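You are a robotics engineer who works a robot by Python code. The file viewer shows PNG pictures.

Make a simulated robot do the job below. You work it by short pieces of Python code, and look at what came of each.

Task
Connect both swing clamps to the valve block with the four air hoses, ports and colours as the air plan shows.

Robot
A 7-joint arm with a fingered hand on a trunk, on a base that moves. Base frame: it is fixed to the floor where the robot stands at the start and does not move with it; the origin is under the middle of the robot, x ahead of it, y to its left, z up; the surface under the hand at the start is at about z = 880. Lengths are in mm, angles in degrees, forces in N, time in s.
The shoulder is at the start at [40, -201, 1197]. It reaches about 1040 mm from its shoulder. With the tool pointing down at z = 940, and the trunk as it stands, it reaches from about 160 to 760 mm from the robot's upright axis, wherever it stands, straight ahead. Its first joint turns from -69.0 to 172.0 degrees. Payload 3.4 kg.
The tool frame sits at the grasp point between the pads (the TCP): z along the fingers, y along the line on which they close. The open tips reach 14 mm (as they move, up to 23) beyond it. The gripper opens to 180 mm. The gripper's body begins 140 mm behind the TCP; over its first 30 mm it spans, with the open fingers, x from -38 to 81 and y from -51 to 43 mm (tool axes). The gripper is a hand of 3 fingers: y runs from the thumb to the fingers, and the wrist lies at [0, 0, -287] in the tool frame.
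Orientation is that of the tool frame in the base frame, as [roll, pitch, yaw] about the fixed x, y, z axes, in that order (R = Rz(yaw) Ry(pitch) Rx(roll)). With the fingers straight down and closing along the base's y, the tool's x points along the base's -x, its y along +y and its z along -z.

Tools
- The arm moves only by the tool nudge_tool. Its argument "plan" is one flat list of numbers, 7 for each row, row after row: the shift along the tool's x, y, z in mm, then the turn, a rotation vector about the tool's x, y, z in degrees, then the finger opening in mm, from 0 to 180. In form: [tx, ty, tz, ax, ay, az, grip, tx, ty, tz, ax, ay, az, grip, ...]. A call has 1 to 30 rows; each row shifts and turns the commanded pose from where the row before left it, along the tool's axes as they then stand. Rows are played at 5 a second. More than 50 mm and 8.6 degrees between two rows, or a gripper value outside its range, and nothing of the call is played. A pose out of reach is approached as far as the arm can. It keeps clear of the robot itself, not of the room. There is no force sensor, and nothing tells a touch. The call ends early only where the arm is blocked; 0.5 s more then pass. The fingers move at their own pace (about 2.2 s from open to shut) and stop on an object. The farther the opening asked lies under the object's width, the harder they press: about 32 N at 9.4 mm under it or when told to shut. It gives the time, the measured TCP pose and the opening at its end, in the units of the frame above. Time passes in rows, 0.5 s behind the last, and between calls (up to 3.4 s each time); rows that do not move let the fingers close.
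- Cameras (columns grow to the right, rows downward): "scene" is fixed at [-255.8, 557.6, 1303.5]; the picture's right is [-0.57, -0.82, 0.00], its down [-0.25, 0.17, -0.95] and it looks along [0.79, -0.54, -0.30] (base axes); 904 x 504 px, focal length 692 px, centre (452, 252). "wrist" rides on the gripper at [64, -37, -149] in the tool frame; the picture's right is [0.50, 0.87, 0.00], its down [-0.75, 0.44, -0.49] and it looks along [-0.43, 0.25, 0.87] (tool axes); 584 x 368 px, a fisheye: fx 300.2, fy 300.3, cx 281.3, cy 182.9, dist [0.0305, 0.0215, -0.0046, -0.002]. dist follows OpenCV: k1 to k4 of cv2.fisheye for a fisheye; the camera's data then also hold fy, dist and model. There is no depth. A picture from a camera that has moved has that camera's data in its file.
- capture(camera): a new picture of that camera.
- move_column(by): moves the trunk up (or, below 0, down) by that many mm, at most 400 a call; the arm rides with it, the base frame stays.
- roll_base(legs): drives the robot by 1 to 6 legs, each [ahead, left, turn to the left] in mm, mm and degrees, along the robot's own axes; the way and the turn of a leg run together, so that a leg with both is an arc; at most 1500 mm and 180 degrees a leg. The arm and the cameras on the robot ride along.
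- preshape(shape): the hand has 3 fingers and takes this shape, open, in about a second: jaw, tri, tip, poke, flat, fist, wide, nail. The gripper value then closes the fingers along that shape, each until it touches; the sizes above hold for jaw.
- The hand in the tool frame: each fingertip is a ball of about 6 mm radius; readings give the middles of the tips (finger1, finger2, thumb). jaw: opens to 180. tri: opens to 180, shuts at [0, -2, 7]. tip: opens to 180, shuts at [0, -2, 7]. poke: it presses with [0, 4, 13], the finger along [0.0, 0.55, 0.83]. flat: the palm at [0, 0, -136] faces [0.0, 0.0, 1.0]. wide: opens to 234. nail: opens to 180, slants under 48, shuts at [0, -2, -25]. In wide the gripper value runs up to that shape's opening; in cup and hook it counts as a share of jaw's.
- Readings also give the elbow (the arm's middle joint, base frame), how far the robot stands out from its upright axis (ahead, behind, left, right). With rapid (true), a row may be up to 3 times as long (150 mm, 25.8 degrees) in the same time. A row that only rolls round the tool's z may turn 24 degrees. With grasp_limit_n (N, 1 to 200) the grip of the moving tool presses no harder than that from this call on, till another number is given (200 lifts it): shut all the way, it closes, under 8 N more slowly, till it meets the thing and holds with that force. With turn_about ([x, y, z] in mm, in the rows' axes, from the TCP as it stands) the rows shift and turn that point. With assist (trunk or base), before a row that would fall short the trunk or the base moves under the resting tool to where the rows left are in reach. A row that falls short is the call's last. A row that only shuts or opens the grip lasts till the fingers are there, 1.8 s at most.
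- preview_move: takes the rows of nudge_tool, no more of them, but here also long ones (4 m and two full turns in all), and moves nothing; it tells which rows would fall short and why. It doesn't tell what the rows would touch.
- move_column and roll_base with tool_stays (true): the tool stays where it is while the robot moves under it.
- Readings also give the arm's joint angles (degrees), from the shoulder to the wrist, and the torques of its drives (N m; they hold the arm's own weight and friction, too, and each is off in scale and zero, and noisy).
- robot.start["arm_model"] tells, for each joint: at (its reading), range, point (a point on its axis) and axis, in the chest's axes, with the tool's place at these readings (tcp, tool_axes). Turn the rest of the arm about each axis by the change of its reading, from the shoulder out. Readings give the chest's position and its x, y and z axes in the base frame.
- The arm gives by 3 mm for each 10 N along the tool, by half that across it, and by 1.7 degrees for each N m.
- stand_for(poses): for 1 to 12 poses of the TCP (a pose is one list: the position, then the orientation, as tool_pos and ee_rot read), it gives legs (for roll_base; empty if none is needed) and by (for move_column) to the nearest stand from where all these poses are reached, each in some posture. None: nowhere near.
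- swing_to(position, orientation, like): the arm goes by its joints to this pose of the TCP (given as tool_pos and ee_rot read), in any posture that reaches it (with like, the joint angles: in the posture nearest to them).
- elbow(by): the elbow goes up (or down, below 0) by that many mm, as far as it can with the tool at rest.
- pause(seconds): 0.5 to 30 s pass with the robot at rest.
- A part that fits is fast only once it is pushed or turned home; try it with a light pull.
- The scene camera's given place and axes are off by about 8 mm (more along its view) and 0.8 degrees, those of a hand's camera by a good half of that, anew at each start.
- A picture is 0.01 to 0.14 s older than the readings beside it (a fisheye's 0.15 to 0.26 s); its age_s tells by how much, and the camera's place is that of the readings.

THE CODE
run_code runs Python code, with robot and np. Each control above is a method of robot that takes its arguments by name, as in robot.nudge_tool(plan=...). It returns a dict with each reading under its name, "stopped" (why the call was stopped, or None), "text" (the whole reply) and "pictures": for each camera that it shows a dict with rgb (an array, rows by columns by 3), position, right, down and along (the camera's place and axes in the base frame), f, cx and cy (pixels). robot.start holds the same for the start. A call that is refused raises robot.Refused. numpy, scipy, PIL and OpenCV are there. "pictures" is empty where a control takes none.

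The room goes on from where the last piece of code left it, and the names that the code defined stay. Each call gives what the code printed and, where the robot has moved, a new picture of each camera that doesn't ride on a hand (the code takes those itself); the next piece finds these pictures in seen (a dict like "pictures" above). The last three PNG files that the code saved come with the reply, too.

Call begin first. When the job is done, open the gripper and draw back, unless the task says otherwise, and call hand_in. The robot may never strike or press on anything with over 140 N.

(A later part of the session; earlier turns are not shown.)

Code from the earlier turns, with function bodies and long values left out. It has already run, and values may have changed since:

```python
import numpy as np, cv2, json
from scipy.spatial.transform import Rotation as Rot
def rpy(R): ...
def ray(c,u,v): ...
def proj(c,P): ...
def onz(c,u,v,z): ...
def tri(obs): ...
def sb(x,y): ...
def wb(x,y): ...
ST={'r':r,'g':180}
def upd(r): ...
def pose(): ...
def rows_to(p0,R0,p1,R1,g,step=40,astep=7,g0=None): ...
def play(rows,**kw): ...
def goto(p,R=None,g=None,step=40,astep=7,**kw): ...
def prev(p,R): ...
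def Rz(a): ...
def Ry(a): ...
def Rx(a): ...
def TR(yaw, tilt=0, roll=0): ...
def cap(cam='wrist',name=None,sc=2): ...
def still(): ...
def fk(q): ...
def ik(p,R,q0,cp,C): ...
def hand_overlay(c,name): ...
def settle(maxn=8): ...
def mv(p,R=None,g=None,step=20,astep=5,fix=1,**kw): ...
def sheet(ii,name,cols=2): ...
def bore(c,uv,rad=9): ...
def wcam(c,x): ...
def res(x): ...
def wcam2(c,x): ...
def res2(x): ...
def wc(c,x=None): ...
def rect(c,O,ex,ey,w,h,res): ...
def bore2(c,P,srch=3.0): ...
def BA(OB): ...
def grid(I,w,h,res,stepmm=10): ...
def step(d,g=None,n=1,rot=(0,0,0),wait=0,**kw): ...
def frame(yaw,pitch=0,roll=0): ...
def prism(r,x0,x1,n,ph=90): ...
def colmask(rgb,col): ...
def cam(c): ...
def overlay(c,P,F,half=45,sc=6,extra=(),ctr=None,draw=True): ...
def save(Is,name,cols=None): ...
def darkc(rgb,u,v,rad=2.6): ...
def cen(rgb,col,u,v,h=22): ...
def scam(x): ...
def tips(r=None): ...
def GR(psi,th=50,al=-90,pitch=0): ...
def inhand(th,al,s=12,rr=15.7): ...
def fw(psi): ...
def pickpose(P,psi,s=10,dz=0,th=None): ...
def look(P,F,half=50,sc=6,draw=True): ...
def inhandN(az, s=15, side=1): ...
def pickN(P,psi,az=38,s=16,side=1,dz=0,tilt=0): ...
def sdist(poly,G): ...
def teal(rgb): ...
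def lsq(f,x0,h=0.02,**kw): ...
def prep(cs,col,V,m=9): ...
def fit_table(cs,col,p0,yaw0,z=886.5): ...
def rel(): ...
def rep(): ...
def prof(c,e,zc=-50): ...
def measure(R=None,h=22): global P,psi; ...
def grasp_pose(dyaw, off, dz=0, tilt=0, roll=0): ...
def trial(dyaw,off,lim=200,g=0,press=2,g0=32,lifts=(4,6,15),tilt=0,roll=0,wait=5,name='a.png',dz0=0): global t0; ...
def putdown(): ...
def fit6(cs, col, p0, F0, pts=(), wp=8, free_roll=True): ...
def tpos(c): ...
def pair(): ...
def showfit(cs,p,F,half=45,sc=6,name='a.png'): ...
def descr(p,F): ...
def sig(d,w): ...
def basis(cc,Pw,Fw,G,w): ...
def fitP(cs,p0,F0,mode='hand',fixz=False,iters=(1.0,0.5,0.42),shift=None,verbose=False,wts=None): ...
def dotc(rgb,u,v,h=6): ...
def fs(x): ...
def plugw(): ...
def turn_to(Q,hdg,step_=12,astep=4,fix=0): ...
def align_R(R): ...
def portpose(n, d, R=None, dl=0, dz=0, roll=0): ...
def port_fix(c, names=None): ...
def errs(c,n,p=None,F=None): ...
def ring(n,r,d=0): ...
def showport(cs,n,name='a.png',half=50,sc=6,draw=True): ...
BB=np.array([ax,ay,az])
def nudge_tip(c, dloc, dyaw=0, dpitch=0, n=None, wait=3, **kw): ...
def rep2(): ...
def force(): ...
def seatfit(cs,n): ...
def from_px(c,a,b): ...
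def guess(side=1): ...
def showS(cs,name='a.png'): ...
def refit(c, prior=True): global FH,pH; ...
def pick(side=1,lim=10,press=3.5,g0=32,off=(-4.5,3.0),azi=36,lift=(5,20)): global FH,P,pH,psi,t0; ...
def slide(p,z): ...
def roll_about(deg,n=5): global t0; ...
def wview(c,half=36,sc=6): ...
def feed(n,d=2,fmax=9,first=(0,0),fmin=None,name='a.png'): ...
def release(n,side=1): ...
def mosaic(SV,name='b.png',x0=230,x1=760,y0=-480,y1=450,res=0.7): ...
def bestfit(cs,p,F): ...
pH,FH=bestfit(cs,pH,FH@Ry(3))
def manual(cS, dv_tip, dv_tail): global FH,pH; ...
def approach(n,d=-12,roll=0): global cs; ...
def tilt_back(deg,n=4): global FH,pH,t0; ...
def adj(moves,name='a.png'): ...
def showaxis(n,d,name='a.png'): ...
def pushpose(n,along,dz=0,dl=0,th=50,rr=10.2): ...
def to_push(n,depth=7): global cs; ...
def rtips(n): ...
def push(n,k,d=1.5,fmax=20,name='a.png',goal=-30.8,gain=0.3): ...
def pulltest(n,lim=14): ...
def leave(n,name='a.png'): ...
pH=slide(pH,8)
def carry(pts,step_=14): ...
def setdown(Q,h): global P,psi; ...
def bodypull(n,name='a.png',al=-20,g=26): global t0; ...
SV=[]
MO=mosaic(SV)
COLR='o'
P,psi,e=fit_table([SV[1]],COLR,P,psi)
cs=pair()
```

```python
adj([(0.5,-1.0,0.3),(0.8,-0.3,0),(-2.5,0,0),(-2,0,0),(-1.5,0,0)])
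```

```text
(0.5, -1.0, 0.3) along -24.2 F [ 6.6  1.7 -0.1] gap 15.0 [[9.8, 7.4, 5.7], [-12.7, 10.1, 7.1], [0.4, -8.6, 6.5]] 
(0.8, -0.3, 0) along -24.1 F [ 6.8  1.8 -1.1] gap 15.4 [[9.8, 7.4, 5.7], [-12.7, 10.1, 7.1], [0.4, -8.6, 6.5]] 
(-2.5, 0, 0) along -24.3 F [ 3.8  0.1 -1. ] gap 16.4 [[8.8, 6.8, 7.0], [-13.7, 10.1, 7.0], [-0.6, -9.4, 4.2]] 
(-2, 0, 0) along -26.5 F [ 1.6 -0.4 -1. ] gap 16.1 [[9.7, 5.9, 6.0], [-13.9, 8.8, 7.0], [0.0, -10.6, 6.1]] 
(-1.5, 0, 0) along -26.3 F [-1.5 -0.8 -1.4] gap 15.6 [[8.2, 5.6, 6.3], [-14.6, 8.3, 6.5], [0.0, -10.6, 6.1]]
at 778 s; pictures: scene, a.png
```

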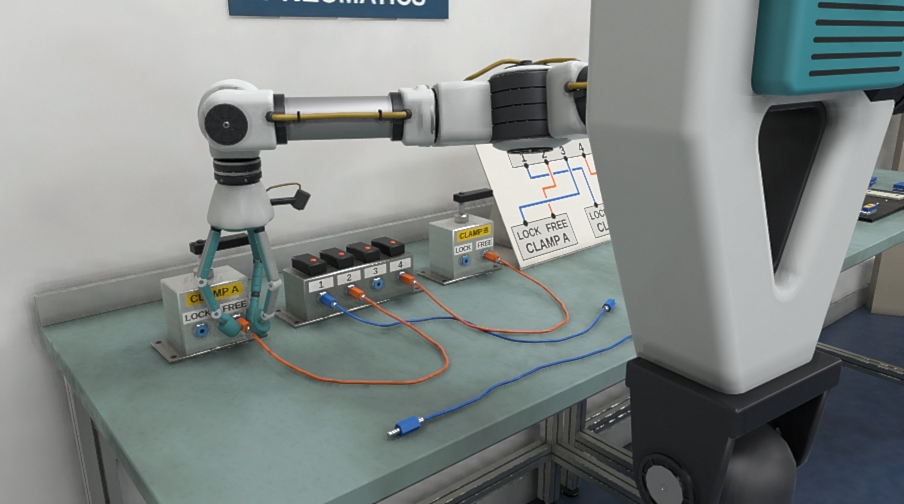

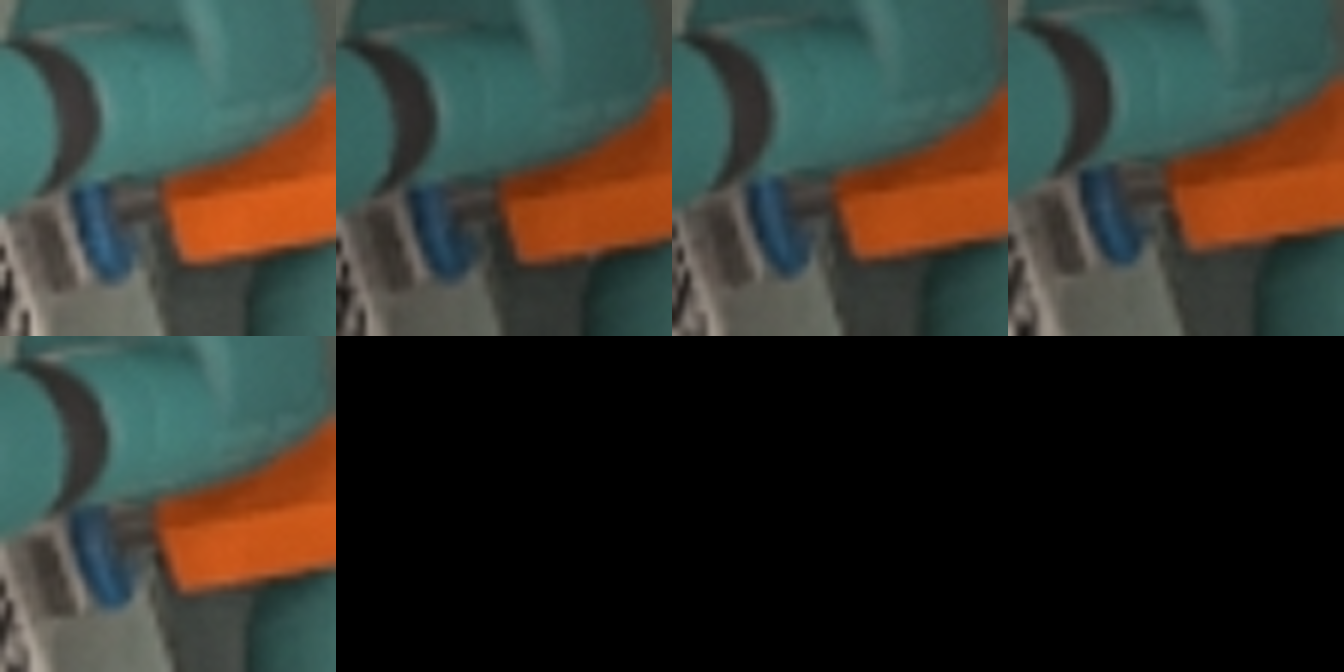

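```python
release('AF');import shutil;shutil.copy('a.png','b.png')
to_push('AF',7)
```

```text
[627.3, 286.1, 926.9] along -29.1 gap 24.1 [[13.7, 9.3, 6.4], [-16.0, 8.8, 6.3], [-0.8, -16.1, 6.9]] [ 0.03  0.01 -0.22 -0.44 -0.06 -0.05 -0.03] 
open [ 0.2 -0.3 -0.4]
off by [ 2.24  2.3  -1.19] 0.2
off by [-0.16 -0.8  -1.29] 0.4
[612.2, 289.4, 942.9] along -43.8 gap 22.2 [[15.3, 9.4, 6.9], [-14.8, 8.4, 6.5], [0.6, -17.9, 7.0]] [-7.22 -0.38 -0.06  3.17 -0.18  0.12 -0.03] 
[57.3, 7.4, -90.5, 100.2, 6.2, -88.9, 27.2]
at 794 s; pictures: scene, b.png, a.png
```

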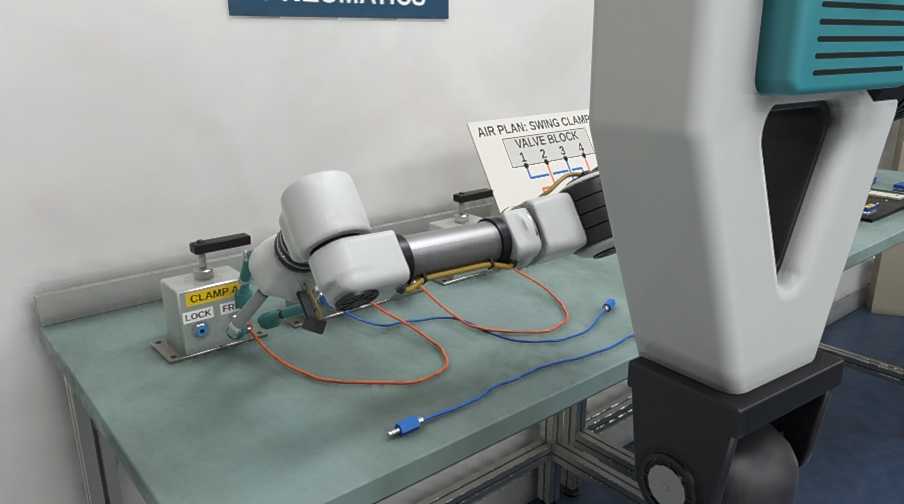

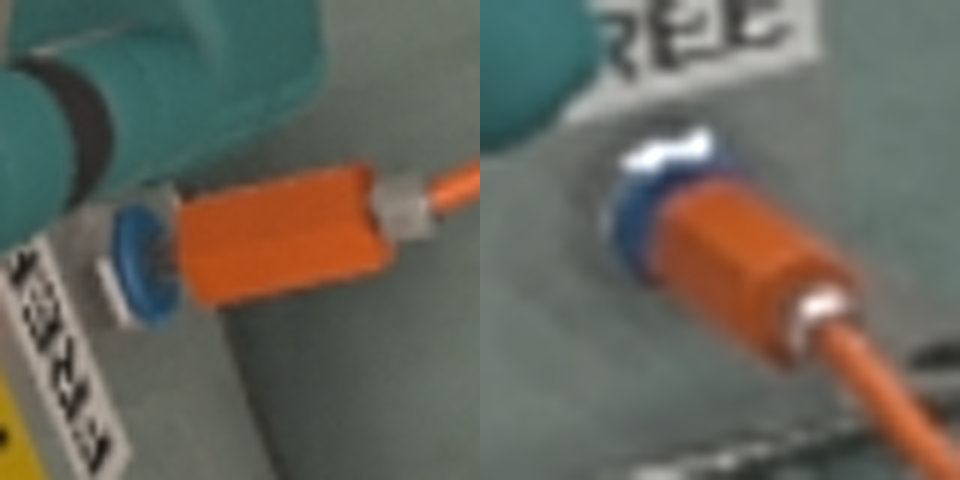

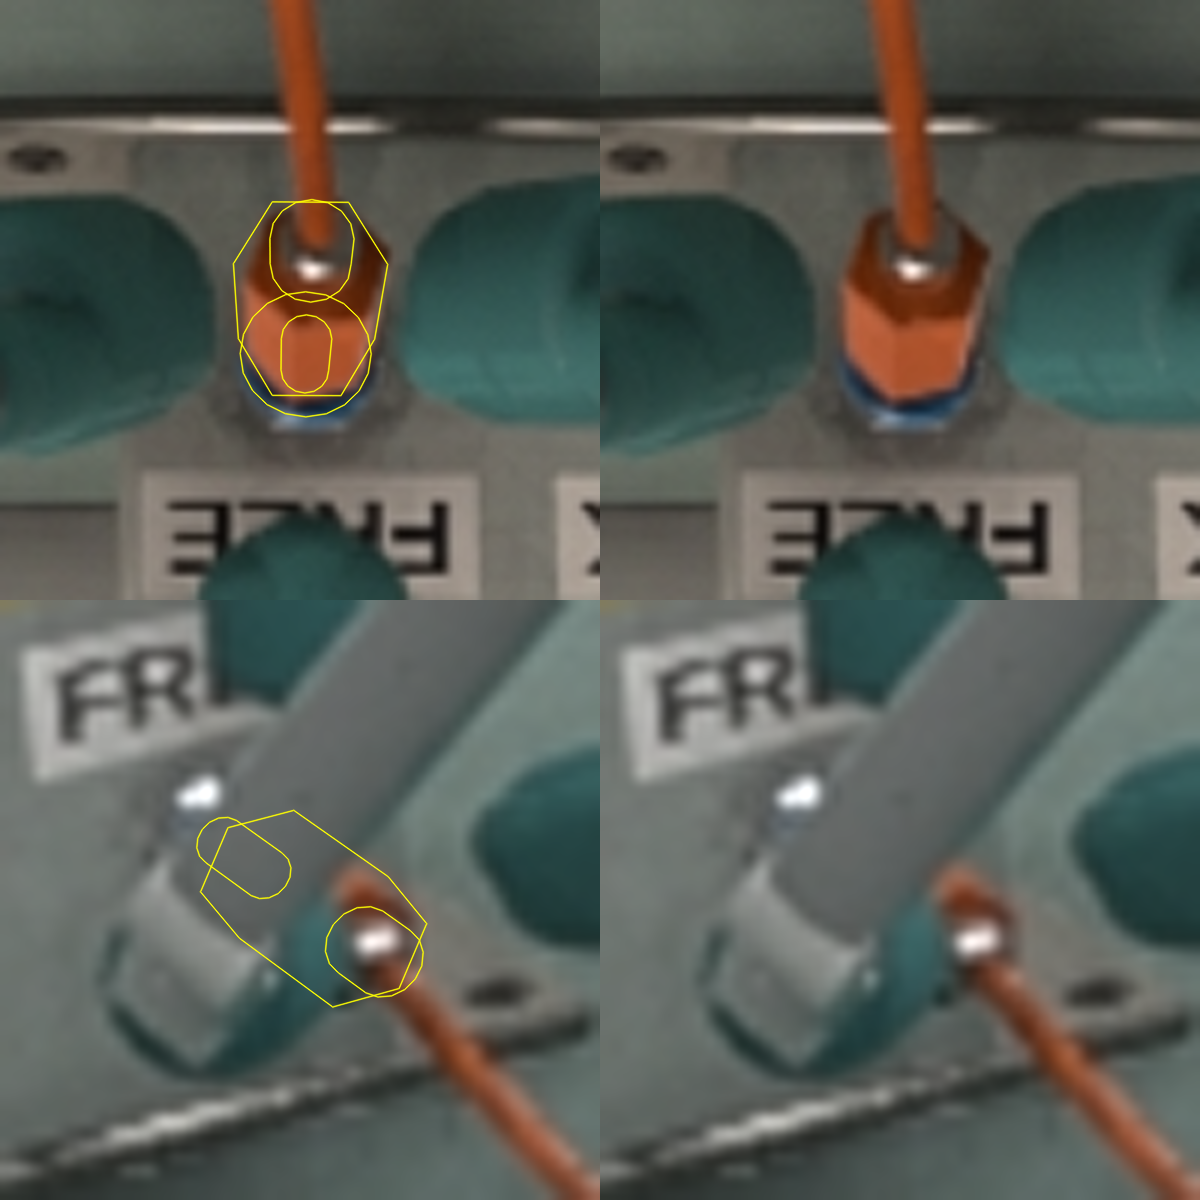

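```python
n='AF';c=cap()
p,R=pushpose(n,-39,-2,0.3);step(p-tpos(c),n=4,wait=4);print(rtips(n))
t0=np.array(ST['r']['joint torques']);A=[wview(cap(),28,6)]
step((0,0,0),g=8,wait=5,grasp_limit_n=6);print(force(),rtips(n));A.append(wview(cap(),28,6));save(A,'a.png')
```

```text
[[-40.4, 15.5, -4.4], [-24.4, -0.3, 15.5], [-40.9, -15.5, -5.1]]
[ 1.1 -0.4 -2. ] [[-37.5, 8.7, -0.6], [-29.0, 1.3, 12.3], [-37.6, -8.2, -1.1]]
at 797 s; pictures: scene, a.png
```

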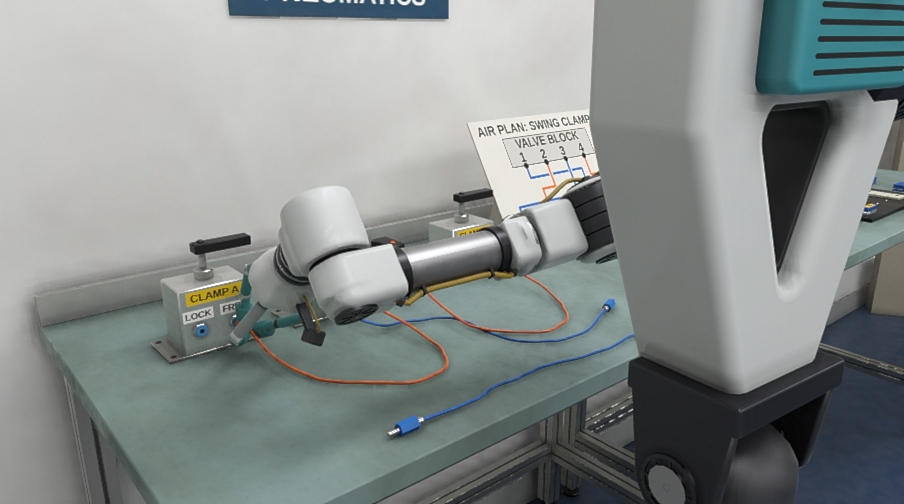

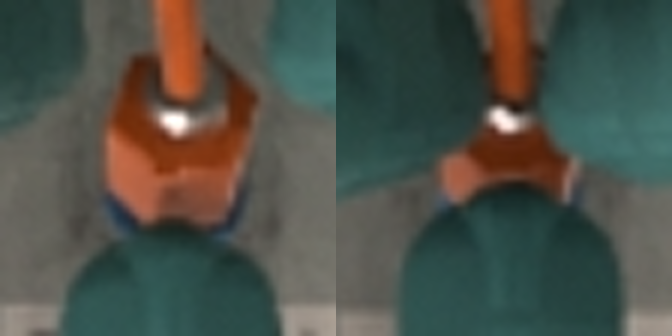

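```python
def push(n,k,d=1.5,fmax=20,name='a.png',goal=-30.8,gain=0.3,fz=-2.0):
    A=[wview(cap(),28,6)];F_=force()
    for i in range(k):
        step(BB.T@[d,np.clip(-gain*F_[1],-1,1),np.clip(-gain*(F_[2]-fz),-1.0,1.0)],wait=2);F_=force();T=rtips(n);print('F',F_,T,ST['r']['stopped'] or '');A.append(wview(cap(),28,6))
        if d>0 and F_[0]>fmax: break
        if goal and (T[0][0]+T[2][0])/2>goal: break
    save(A[-12:],name,4)
push('AF',16,d=1.7,fmax=27)
```

```text
F [ 2.4  0.2 -1.9] [[-38.2, 7.6, 0.6], [-30.4, -1.2, 13.4], [-38.2, -9.2, 0.6]] 
F [ 2.5  0.5 -2.7] [[-36.0, 9.2, 0.6], [-28.5, 0.2, 11.5], [-36.9, -7.1, 1.3]] 
F [ 6.1  0.5 -3.4] [[-37.3, 6.6, -1.2], [-28.5, -0.5, 10.4], [-36.7, -7.8, 0.5]] 
F [ 8.7  0.6 -2.3] [[-36.3, 6.8, -0.5], [-28.3, -0.5, 12.1], [-35.7, -6.8, 2.3]] 
F [11.3  1.3 -3.4] [[-36.2, 7.5, -0.1], [-29.5, 1.2, 10.9], [-35.7, -7.1, 1.8]] 
F [13.2  1.4 -3. ] [[-36.0, 8.6, 0.6], [-27.0, 1.2, 9.9], [-34.2, -6.7, 1.3]] 
F [14.8  0.6 -2.6] [[-34.2, 7.5, -0.3], [-26.2, 1.8, 10.1], [-33.7, -7.4, 0.6]] 
F [12.4  0.7 -2.5] [[-30.1, 7.6, 2.7], [-22.3, 0.9, 12.6], [-29.7, -7.3, 3.7]]
at 803 s; pictures: scene, a.png
```

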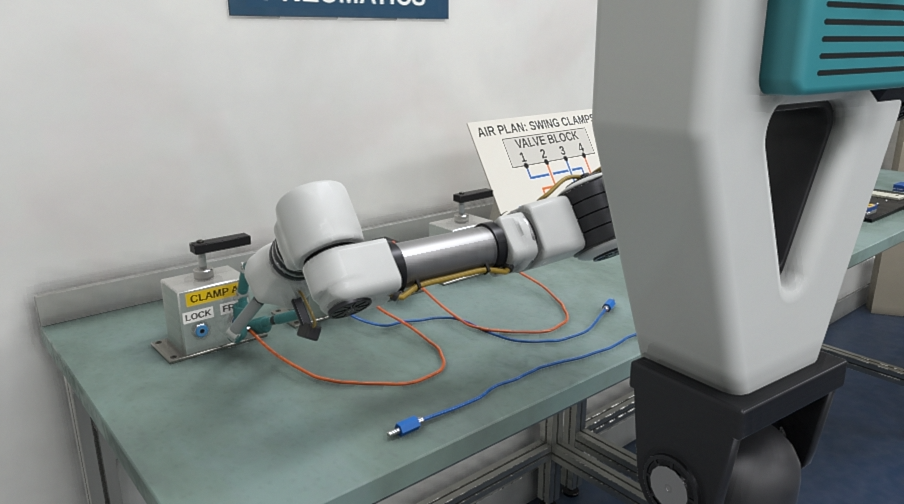

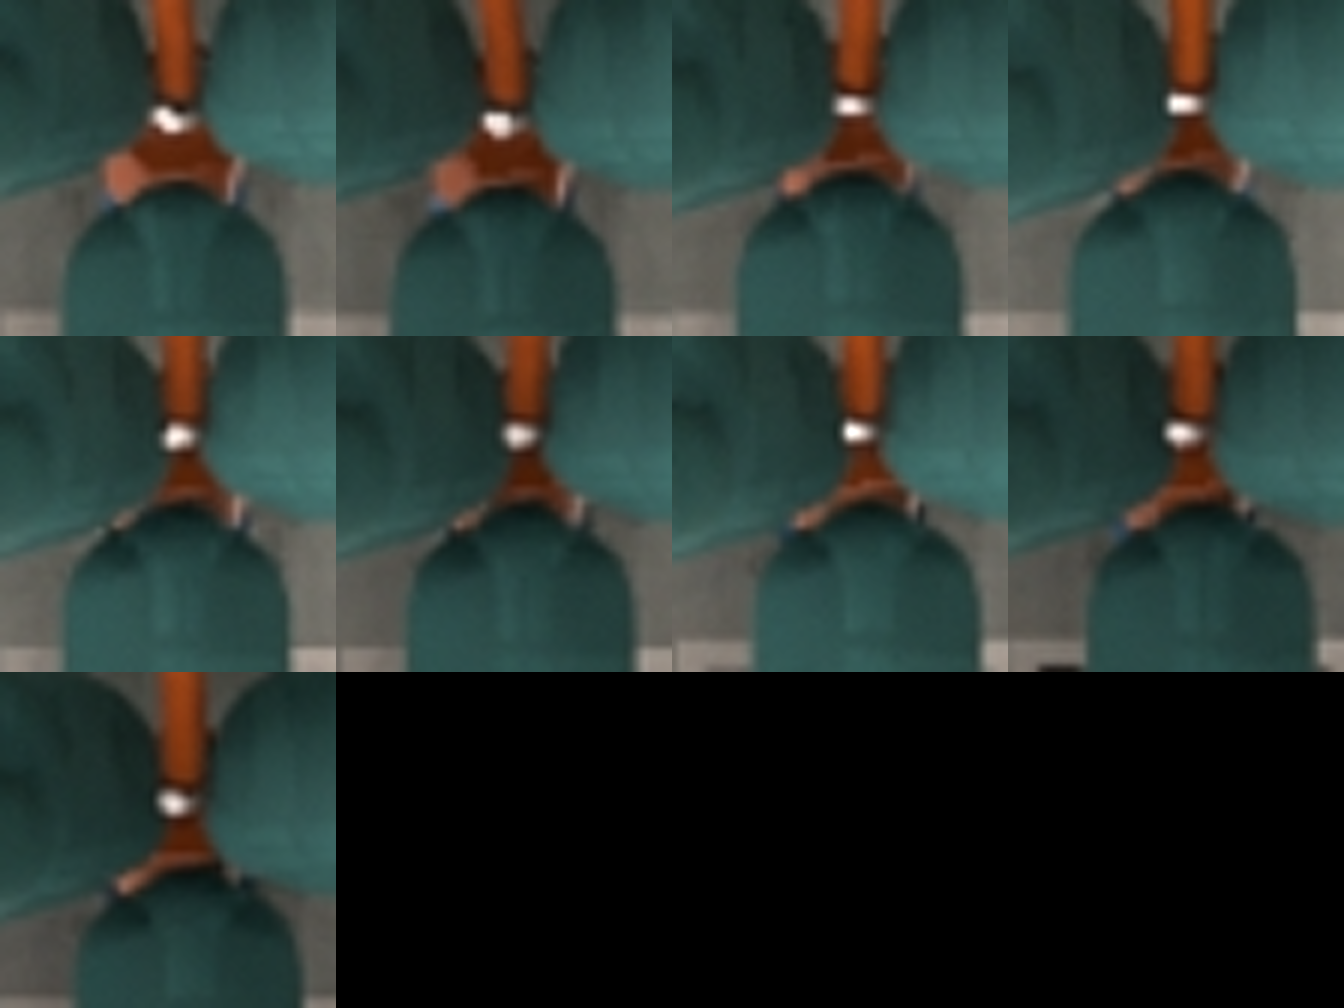

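```python
def finish(n):
    for d in [(1.5,0,-0.7),(1.5,0,-0.3)]:
        step(BB.T@np.array(d),wait=2);print(force(),rtips(n))
    for i in range(3):
        F_=force();step(BB.T@[-min(4,max(0,F_[0]*0.5)),0,0],wait=2);print(force(),rtips(n))
    step(BB.T@[-1,0,0],g=26,wait=3,grasp_limit_n=200);print(force(),rtips(n))
finish('AF')
bodypull('AF','b.png',al=-21)
leave('AF')
```

```text
[12.  -0.5 -2.7] [[-30.4, 7.8, -0.3], [-22.6, 1.1, 9.6], [-29.9, -7.0, 0.7]]
[14.6  0.  -3.6] [[-30.0, 8.1, -0.2], [-22.1, 1.4, 9.7], [-29.5, -6.8, 0.8]]
[ 8.7 -0.1 -2.2] [[-30.3, 7.9, -0.2], [-23.7, 2.2, 10.5], [-29.8, -6.9, 0.7]]
[ 3.1 -0.9 -1.2] [[-30.3, 8.7, 2.6], [-23.4, 0.4, 11.2], [-30.4, -6.5, 4.0]]
[ 0.9 -1.5 -2. ] [[-30.7, 7.3, 2.7], [-22.6, -0.8, 11.5], [-31.0, -8.5, 4.0]]
[ 0.6  0.1 -0. ] [[-34.7, 16.2, -4.8], [-15.9, -0.3, 18.5], [-34.7, -17.3, -4.5]]
off by [-0.06 -0.38 -2.34] 0.5
[[-22.6, 16.4, -6.2], [-3.9, -0.4, 17.1], [-23.0, -17.1, -5.9]]
grip [-0.7 -0.1 -1.9] [[-19.8, 10.9, -1.5], [-9.9, -0.3, 11.7], [-20.2, -10.1, -3.0]] 14.5
pull [-4.3 -0.6 -1.9] [[-20.3, 11.3, -1.8], [-10.5, -0.4, 11.8], [-21.3, -9.8, -1.3]]
pull [-6.6 -2.2 -0.6] [[-19.2, 10.3, 0.1], [-10.4, -1.0, 12.9], [-21.2, -10.4, -0.2]]
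open [-0.2  0.3 -0.2] [[-25.1, 16.0, -5.3], [-7.1, -1.1, 17.0], [-25.3, -16.7, -4.6]]
at 822 s; pictures: scene, b.png, a.png
```

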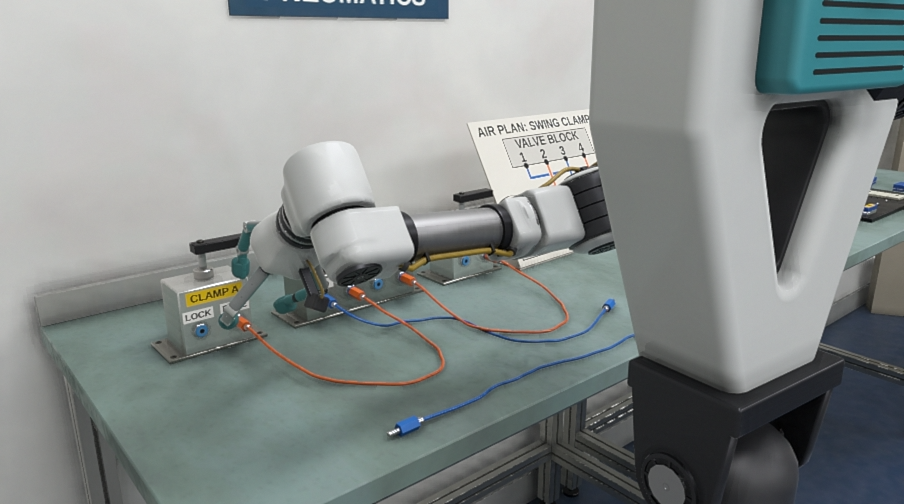

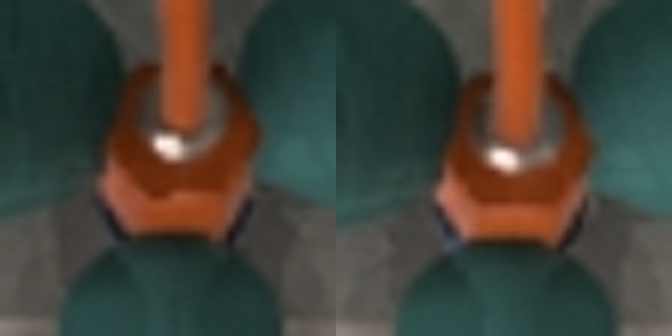

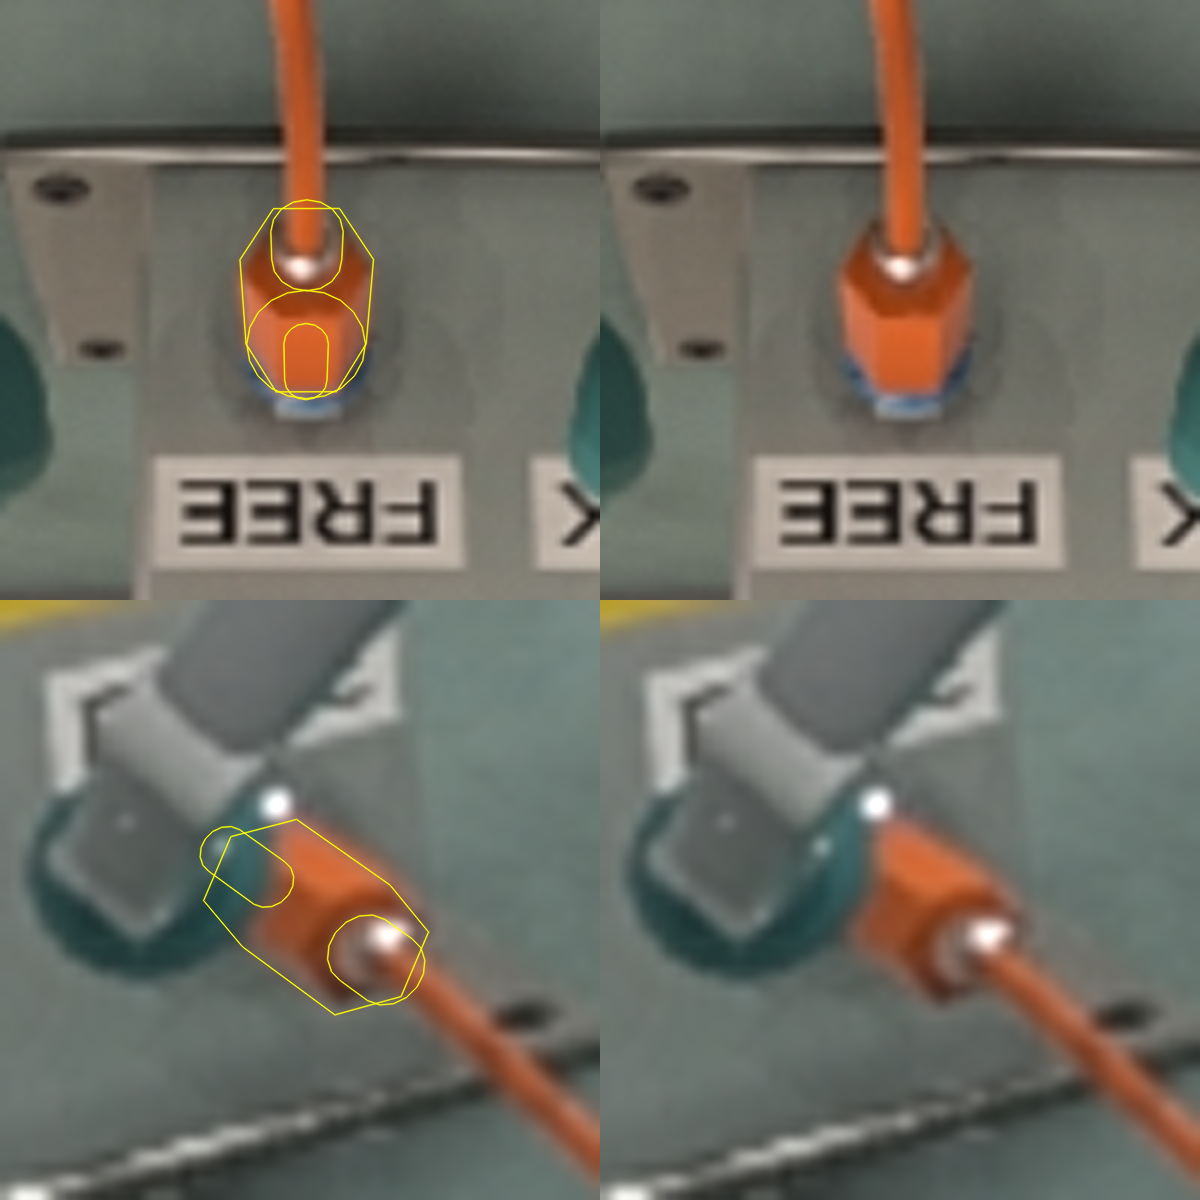

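```python
import linecache
fn=pick.__code__.co_filename;print(fn)
ks=[k for k in linecache.cache if k[:5]==fn[:5]];print(len(ks))
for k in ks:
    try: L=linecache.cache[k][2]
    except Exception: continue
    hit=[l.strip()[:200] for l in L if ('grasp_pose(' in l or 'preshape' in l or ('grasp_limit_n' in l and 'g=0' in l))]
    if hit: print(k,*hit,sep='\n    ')
step(BB.T@[-50,0,40],n=4)
```

```text
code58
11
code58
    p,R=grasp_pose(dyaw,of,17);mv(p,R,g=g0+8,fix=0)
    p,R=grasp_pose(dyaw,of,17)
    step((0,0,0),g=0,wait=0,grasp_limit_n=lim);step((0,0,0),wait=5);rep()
at 823 s; pictures: scene
```

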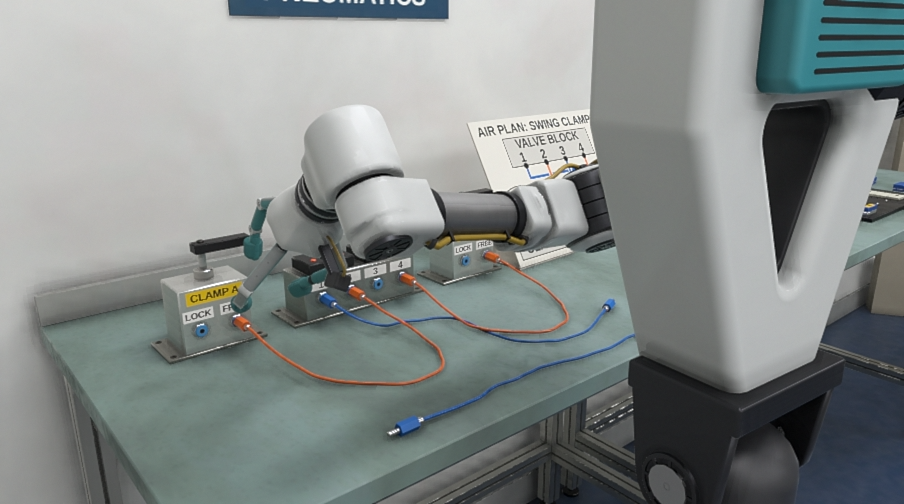

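```python
def pickJ(lim=10,press=4.5,g0=32,off=(-4.5,3.0),dyaw=6,lift=(5,15)):
    global P,psi,t0,pH,FH
    of=off
    p,R=grasp_pose(dyaw,of,17);mv(p,R,g=g0+8,fix=0)
    c=cap();P1,psi1,e=fit_table([c],COLR,P,psi);print('plug',P1,round(psi1,1),e)
    P=(P+P1)/2 if np.linalg.norm(P-P1)<2 else P1;psi=psi1 if abs(psi1-psi)>4 else (psi+psi1)/2
    p,R=grasp_pose(dyaw,of,17)
    d=p-tpos(c);rv=Rot.from_matrix(R@c['tR'].T).as_rotvec(degrees=True)
    step(d,g=g0,rot=rv,n=2,wait=3);t0=np.array(ST['r']['joint torques'])
    step((0,0,-17-press),n=4,wait=3);rep()
    step((0,0,0),g=0,wait=0,grasp_limit_n=lim);step((0,0,0),wait=5);rep()
    c0=cap();A=[c0]
    for l in lift: step((0,0,l),n=max(2,int(l/4)),wait=2);rep();A.append(cap())
    pH,FH=guess(1);pH=pH-FH[:,1]*1.6;pH,FH,e=fitP([A[-1]],pH,FH,iters=(1.5,1.0,0.5));descr(pH,FH)
    T=np.array(ST['r']['fingertips']);print('pinch width %.1f'%np.linalg.norm(T[2]-T[1]))
    save([overlay(c,tpos(c)+c['tR']@pH,c['tR']@FH,half=48,sc=4,draw=(c is A[-1])) for c in A],'a.png')
COLR='b';P=MO(995,435);psi=-63
P,psi,e=fit_table([SV[2]],COLR,P,psi);print(P,psi,e)
mv((500,100,1030),TR(20,0),g=70,fix=0)
mv((455,-240,980),TR(psi+6,0),g=70,fix=0)
c=measure(TR(psi+6,0));print(ST['r']['joint angles'])
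save([overlay(c,P,frame(psi),half=70,sc=4)],'c.png')
```

```text
[ 454.67 -245.25  886.5 ] -63.4394703430552 0.074
off by [-1.1 -1.6 -1.7] 0.2
off by [ 1.7 -2.3  3. ] 0.2
plug [ 455.19 -245.37  886.5 ] -63.0 0.121
[65.7, 74.0, -77.4, 121.3, 77.8, -84.0, 14.6]
at 834 s; pictures: scene, c.png
```

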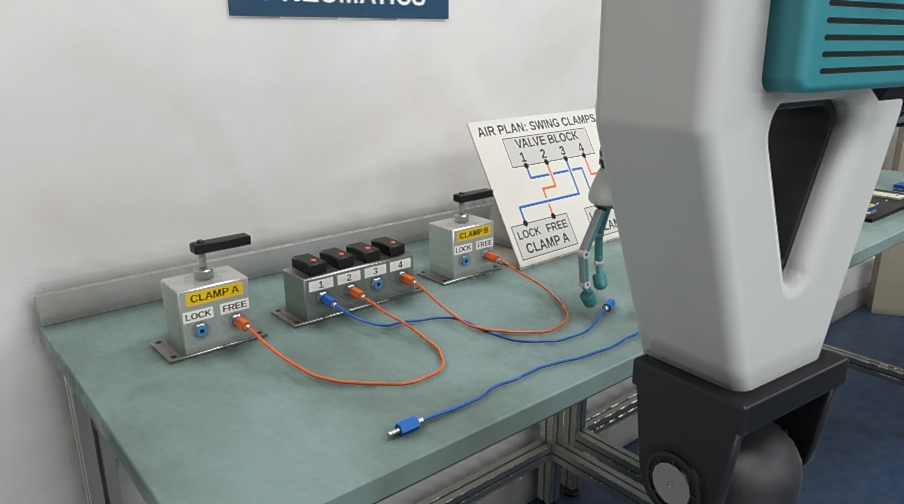

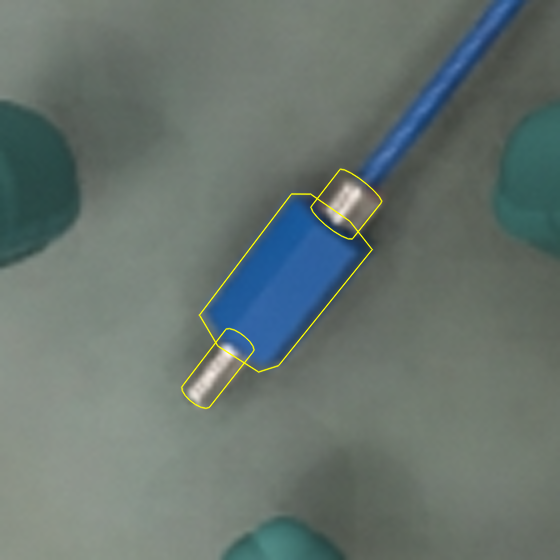

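```python
pickJ()
```

```text
plug [ 454.45 -244.95  886.5 ] -63.3 0.133
[455.3, -238.7, 895.4] gap 32.7 [[19.0, 11.2, 7.2], [-18.7, 11.2, 7.3], [-0.6, -21.3, 7.3]] [[-25.6, 12.6, 1.7], [11.9, 16.4, 1.6], [-2.8, -17.8, 1.5]] [-5.2 -0.5 -2.8 -0.4  0.6  0.4  0.1]
[454.1, -238.8, 893.0] gap 20.0 [[3.9, 5.3, 5.2], [-7.5, 6.6, 4.5], [-0.4, -16.9, 6.1]] [[-10.4, 7.1, 1.3], [0.8, 9.6, 2.0], [-3.9, -14.5, 0.4]] [-3.2 -1.  -1.7 -1.8 -0.   0.4  0.1]
[454.6, -240.2, 893.4] gap 19.2 [[4.4, 4.7, 6.4], [-7.5, 6.6, 4.5], [-0.2, -17.3, 5.8]] [[-9.4, 6.3, 0.5], [2.2, 9.4, 2.4], [-2.6, -15.1, 1.0]] [-0.7  0.   0.5 -0.  -0.   0.2  0.1]
[456.8, -240.0, 910.5] gap 17.0 [[4.4, 4.7, 6.4], [-7.5, 6.6, 4.5], [0.1, -17.4, 7.2]] [[-8.6, 8.4, 17.6], [3.1, 11.4, 19.5], [-2.1, -13.2, 16.7]] [-0.4 -0.6  0.6 -0.3  0.   0.1  0. ]
in hand [-12.16  -6.64  10.56] heading -73.3 pitch -0.8 roll 4.2 tips in plug [[-19.1, 6.6, 3.5], [-8.2, 11.8, 5.2], [-8.8, -13.5, 4.3]]
pinch width 25.3
at 844 s; pictures: scene, a.png
```

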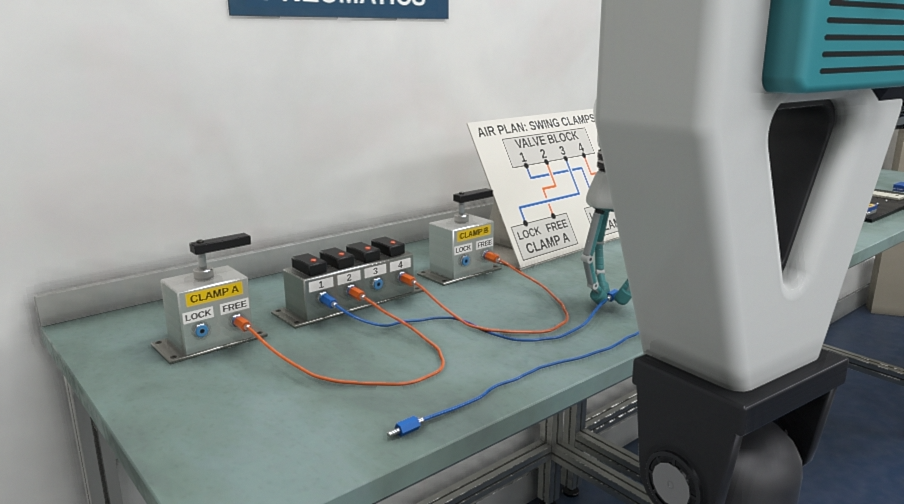

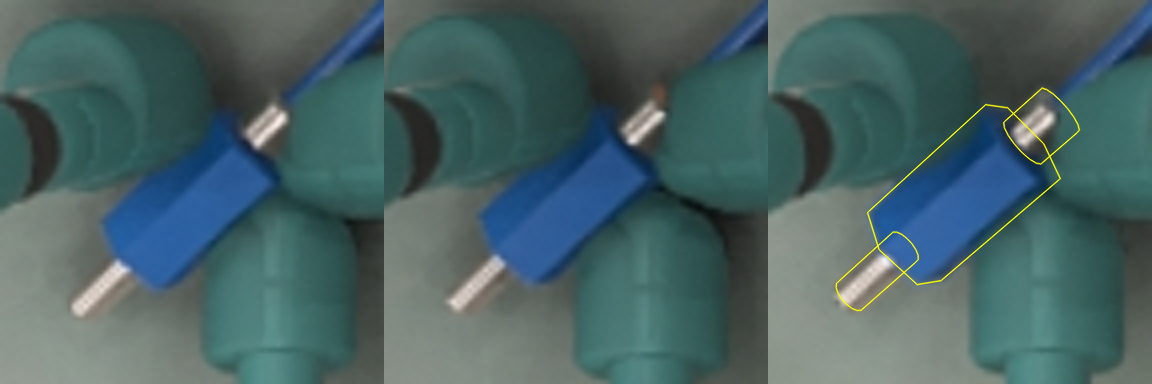

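```python
Pw,Fw=plugw();print(Pw)
carry([((460,-240,930),-62),((500,-200,940),-30),((545,-150,930),5),((565,-128,921),28)],step_=12)
settle();cs=pair();pH,FH,e=fitP([cs[0]],pH,FH,iters=(1.5,1.0,0.5));descr(pH,FH);showS(cs,'b.png')
```

```text
[ 457.78 -253.75  899.85]
(460, -240, 930) gap 17.0 width 25.3
(500, -200, 940) gap 16.6 width 25.3
(545, -150, 930) gap 16.6 width 25.3
(565, -128, 921) gap 16.8 width 23.0
in hand [-13.31  -6.62  13.15] heading 27.1 pitch -2.0 roll 6.9 tips in plug [[-19.9, 6.7, 5.6], [-8.9, 11.6, 6.4], [-9.9, -13.4, 7.4]]
at 854 s; pictures: scene, b.png
```

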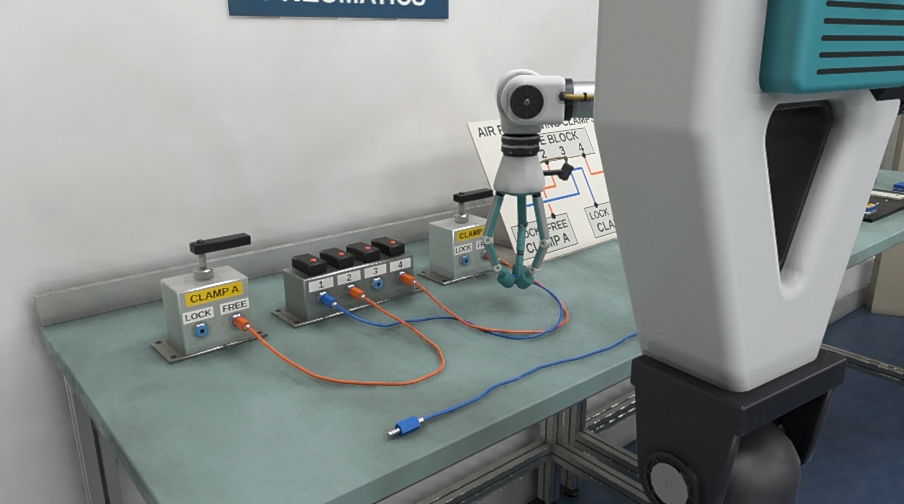

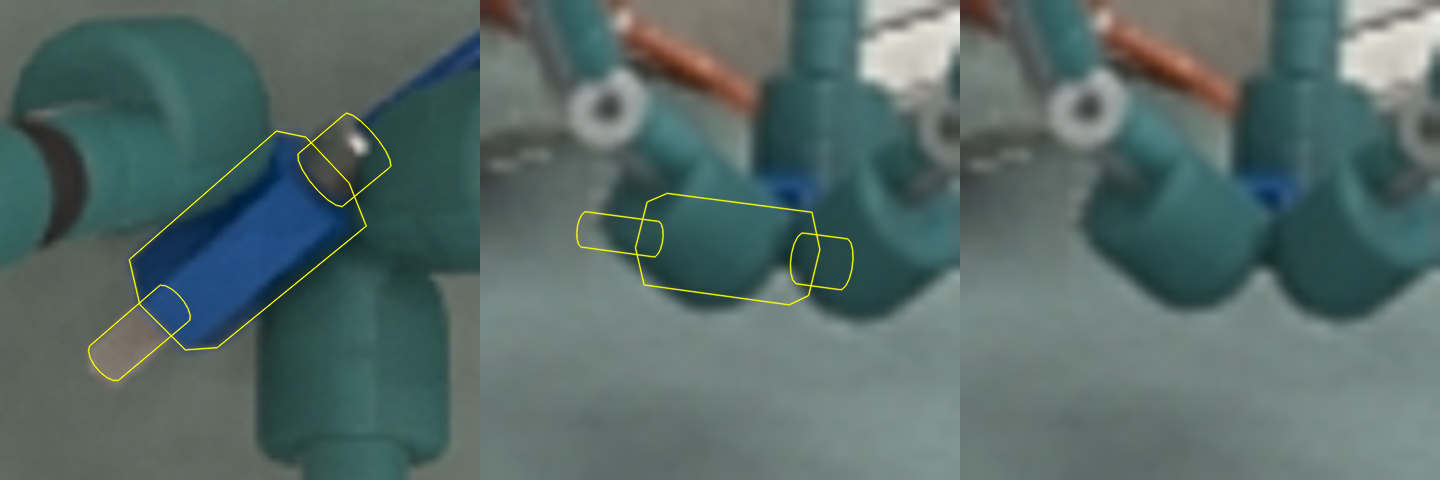

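```python
cA=cs[1]
carry([((555,-122,921),48)],step_=12)
settle();cs=pair();showS(cs,'b.png')
print(ST['r']['fingertips'])
```

```text
(555, -122, 921) gap 17.5 width 25.1
[[3.8, 4.9, 6.2], [-8.2, 6.2, 5.1], [0.1, -17.4, 7.2]]
at 857 s; pictures: scene, b.png
```

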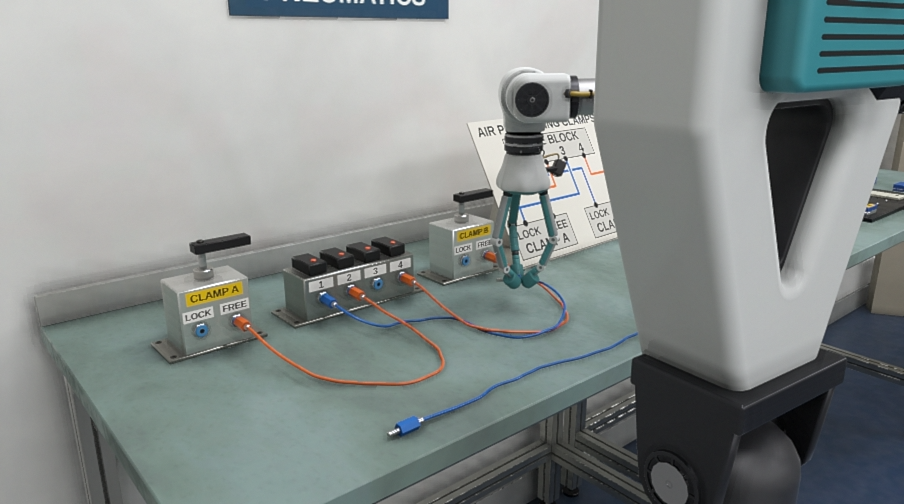

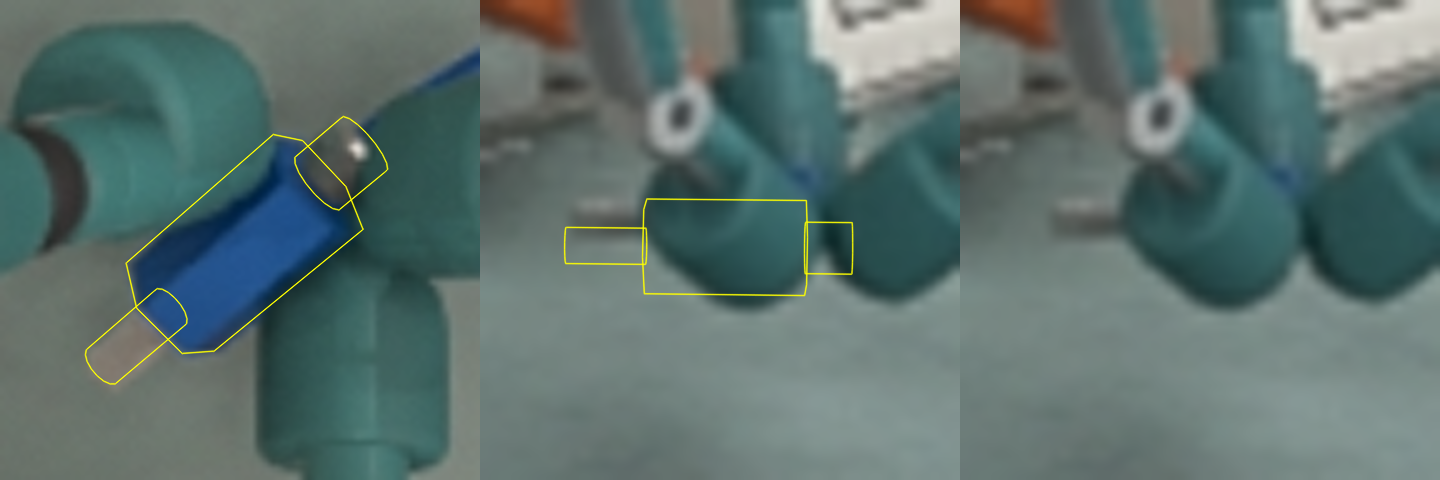

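```python
manual(cs[1],-2.7,-3.4);descr(pH,FH);refit(cs[0]);descr(pH,FH);showS(cs,'b.png')
showS([cs[0],cA],'c.png')
```

```text
in hand [-10.71  -7.46   8.26] heading 48.3 pitch -3.2 roll 7.1 tips in plug [[-17.5, 7.8, 0.2], [-6.5, 12.6, 1.3], [-7.6, -12.4, 2.2]]
refit shift [ 0.7  0.  -0. ] free fit tip [ 4.5  1.6 -8.3] [4.8]
in hand [-11.56  -7.06   8.26] heading 46.9 pitch -3.3 roll 8.8 tips in plug [[-18.4, 6.7, 0.0], [-7.4, 11.9, 1.0], [-8.0, -13.2, 2.7]]
at 857 s; pictures: b.png, c.png
```

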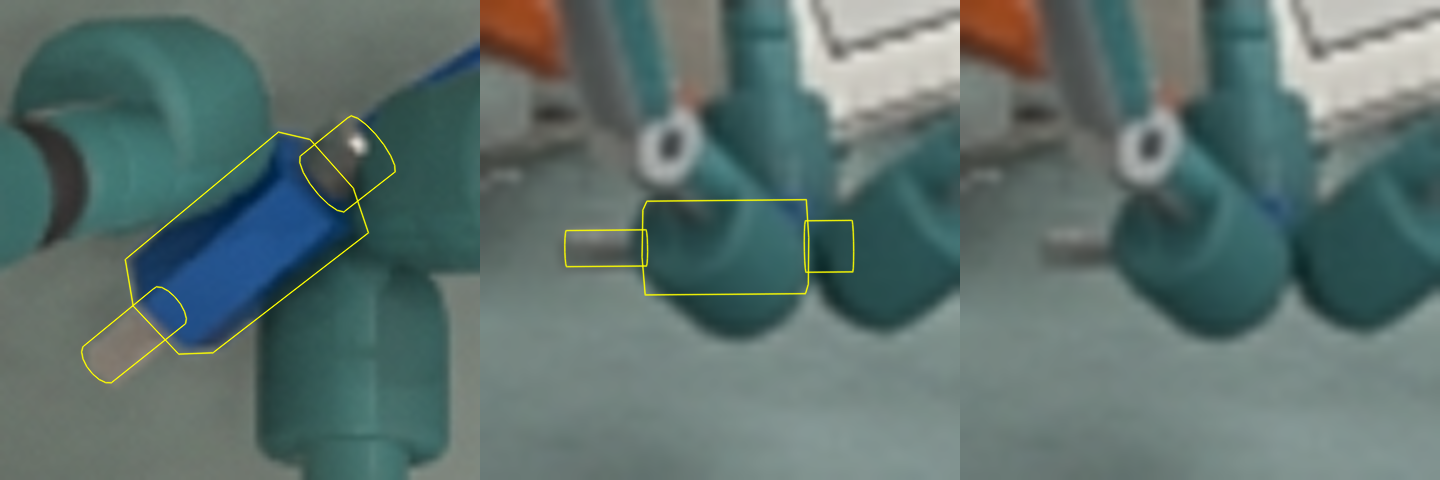

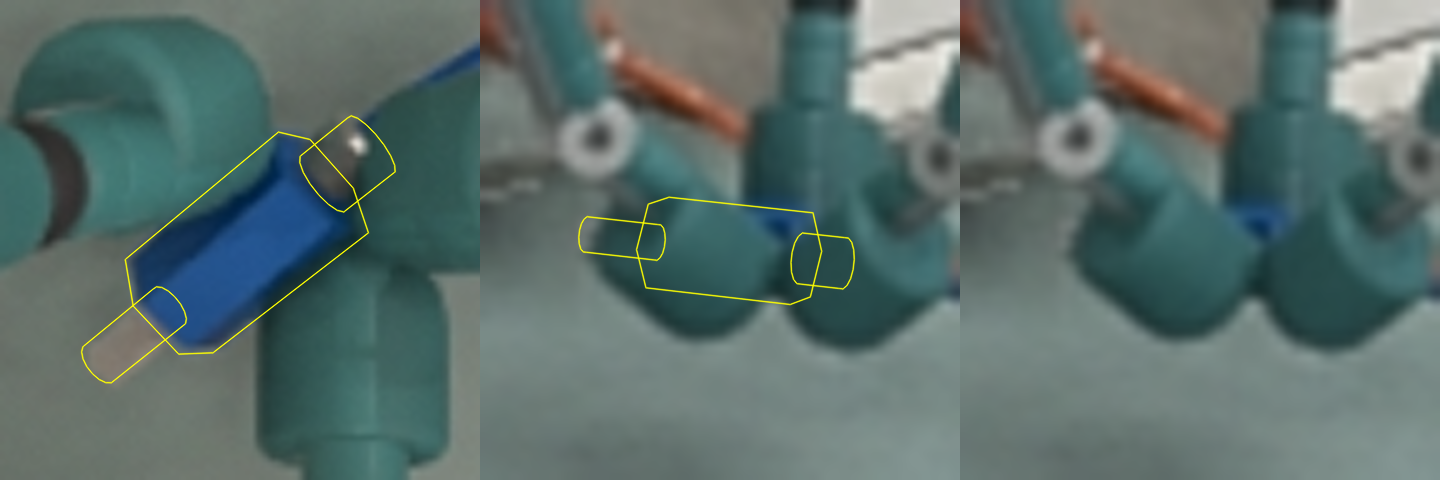

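```python
CUR='BL'
if carry([((590,-134,921),22),((615,-139,921),6)],step_=12):
    approach('BL')
```

```text
(590, -134, 921) gap 17.7 width 23.5
(615, -139, 921) gap 17.7 width 23.5
[642.3, -132.9, 926.6] along -52.2 gap 17.7 [[3.8, 4.9, 6.2], [-7.1, 6.5, 5.4], [0.7, -15.7, 6.2]] [10.37 -3.72  0.54 -0.28 -0.03  0.14  0.07] 
tip rel port (depth,left,up) [-12.56  -0.03  -0.98] yaw 0.2 pitch -0.2
refit shift [-0.3  0.6 -0.1] free fit tip [ 2.1  1.5 -5.1] [4.7]
tip rel port (depth,left,up) [-12.88   0.6   -1.03] yaw 2.6 pitch -0.2
at 865 s; pictures: scene, a.png
```

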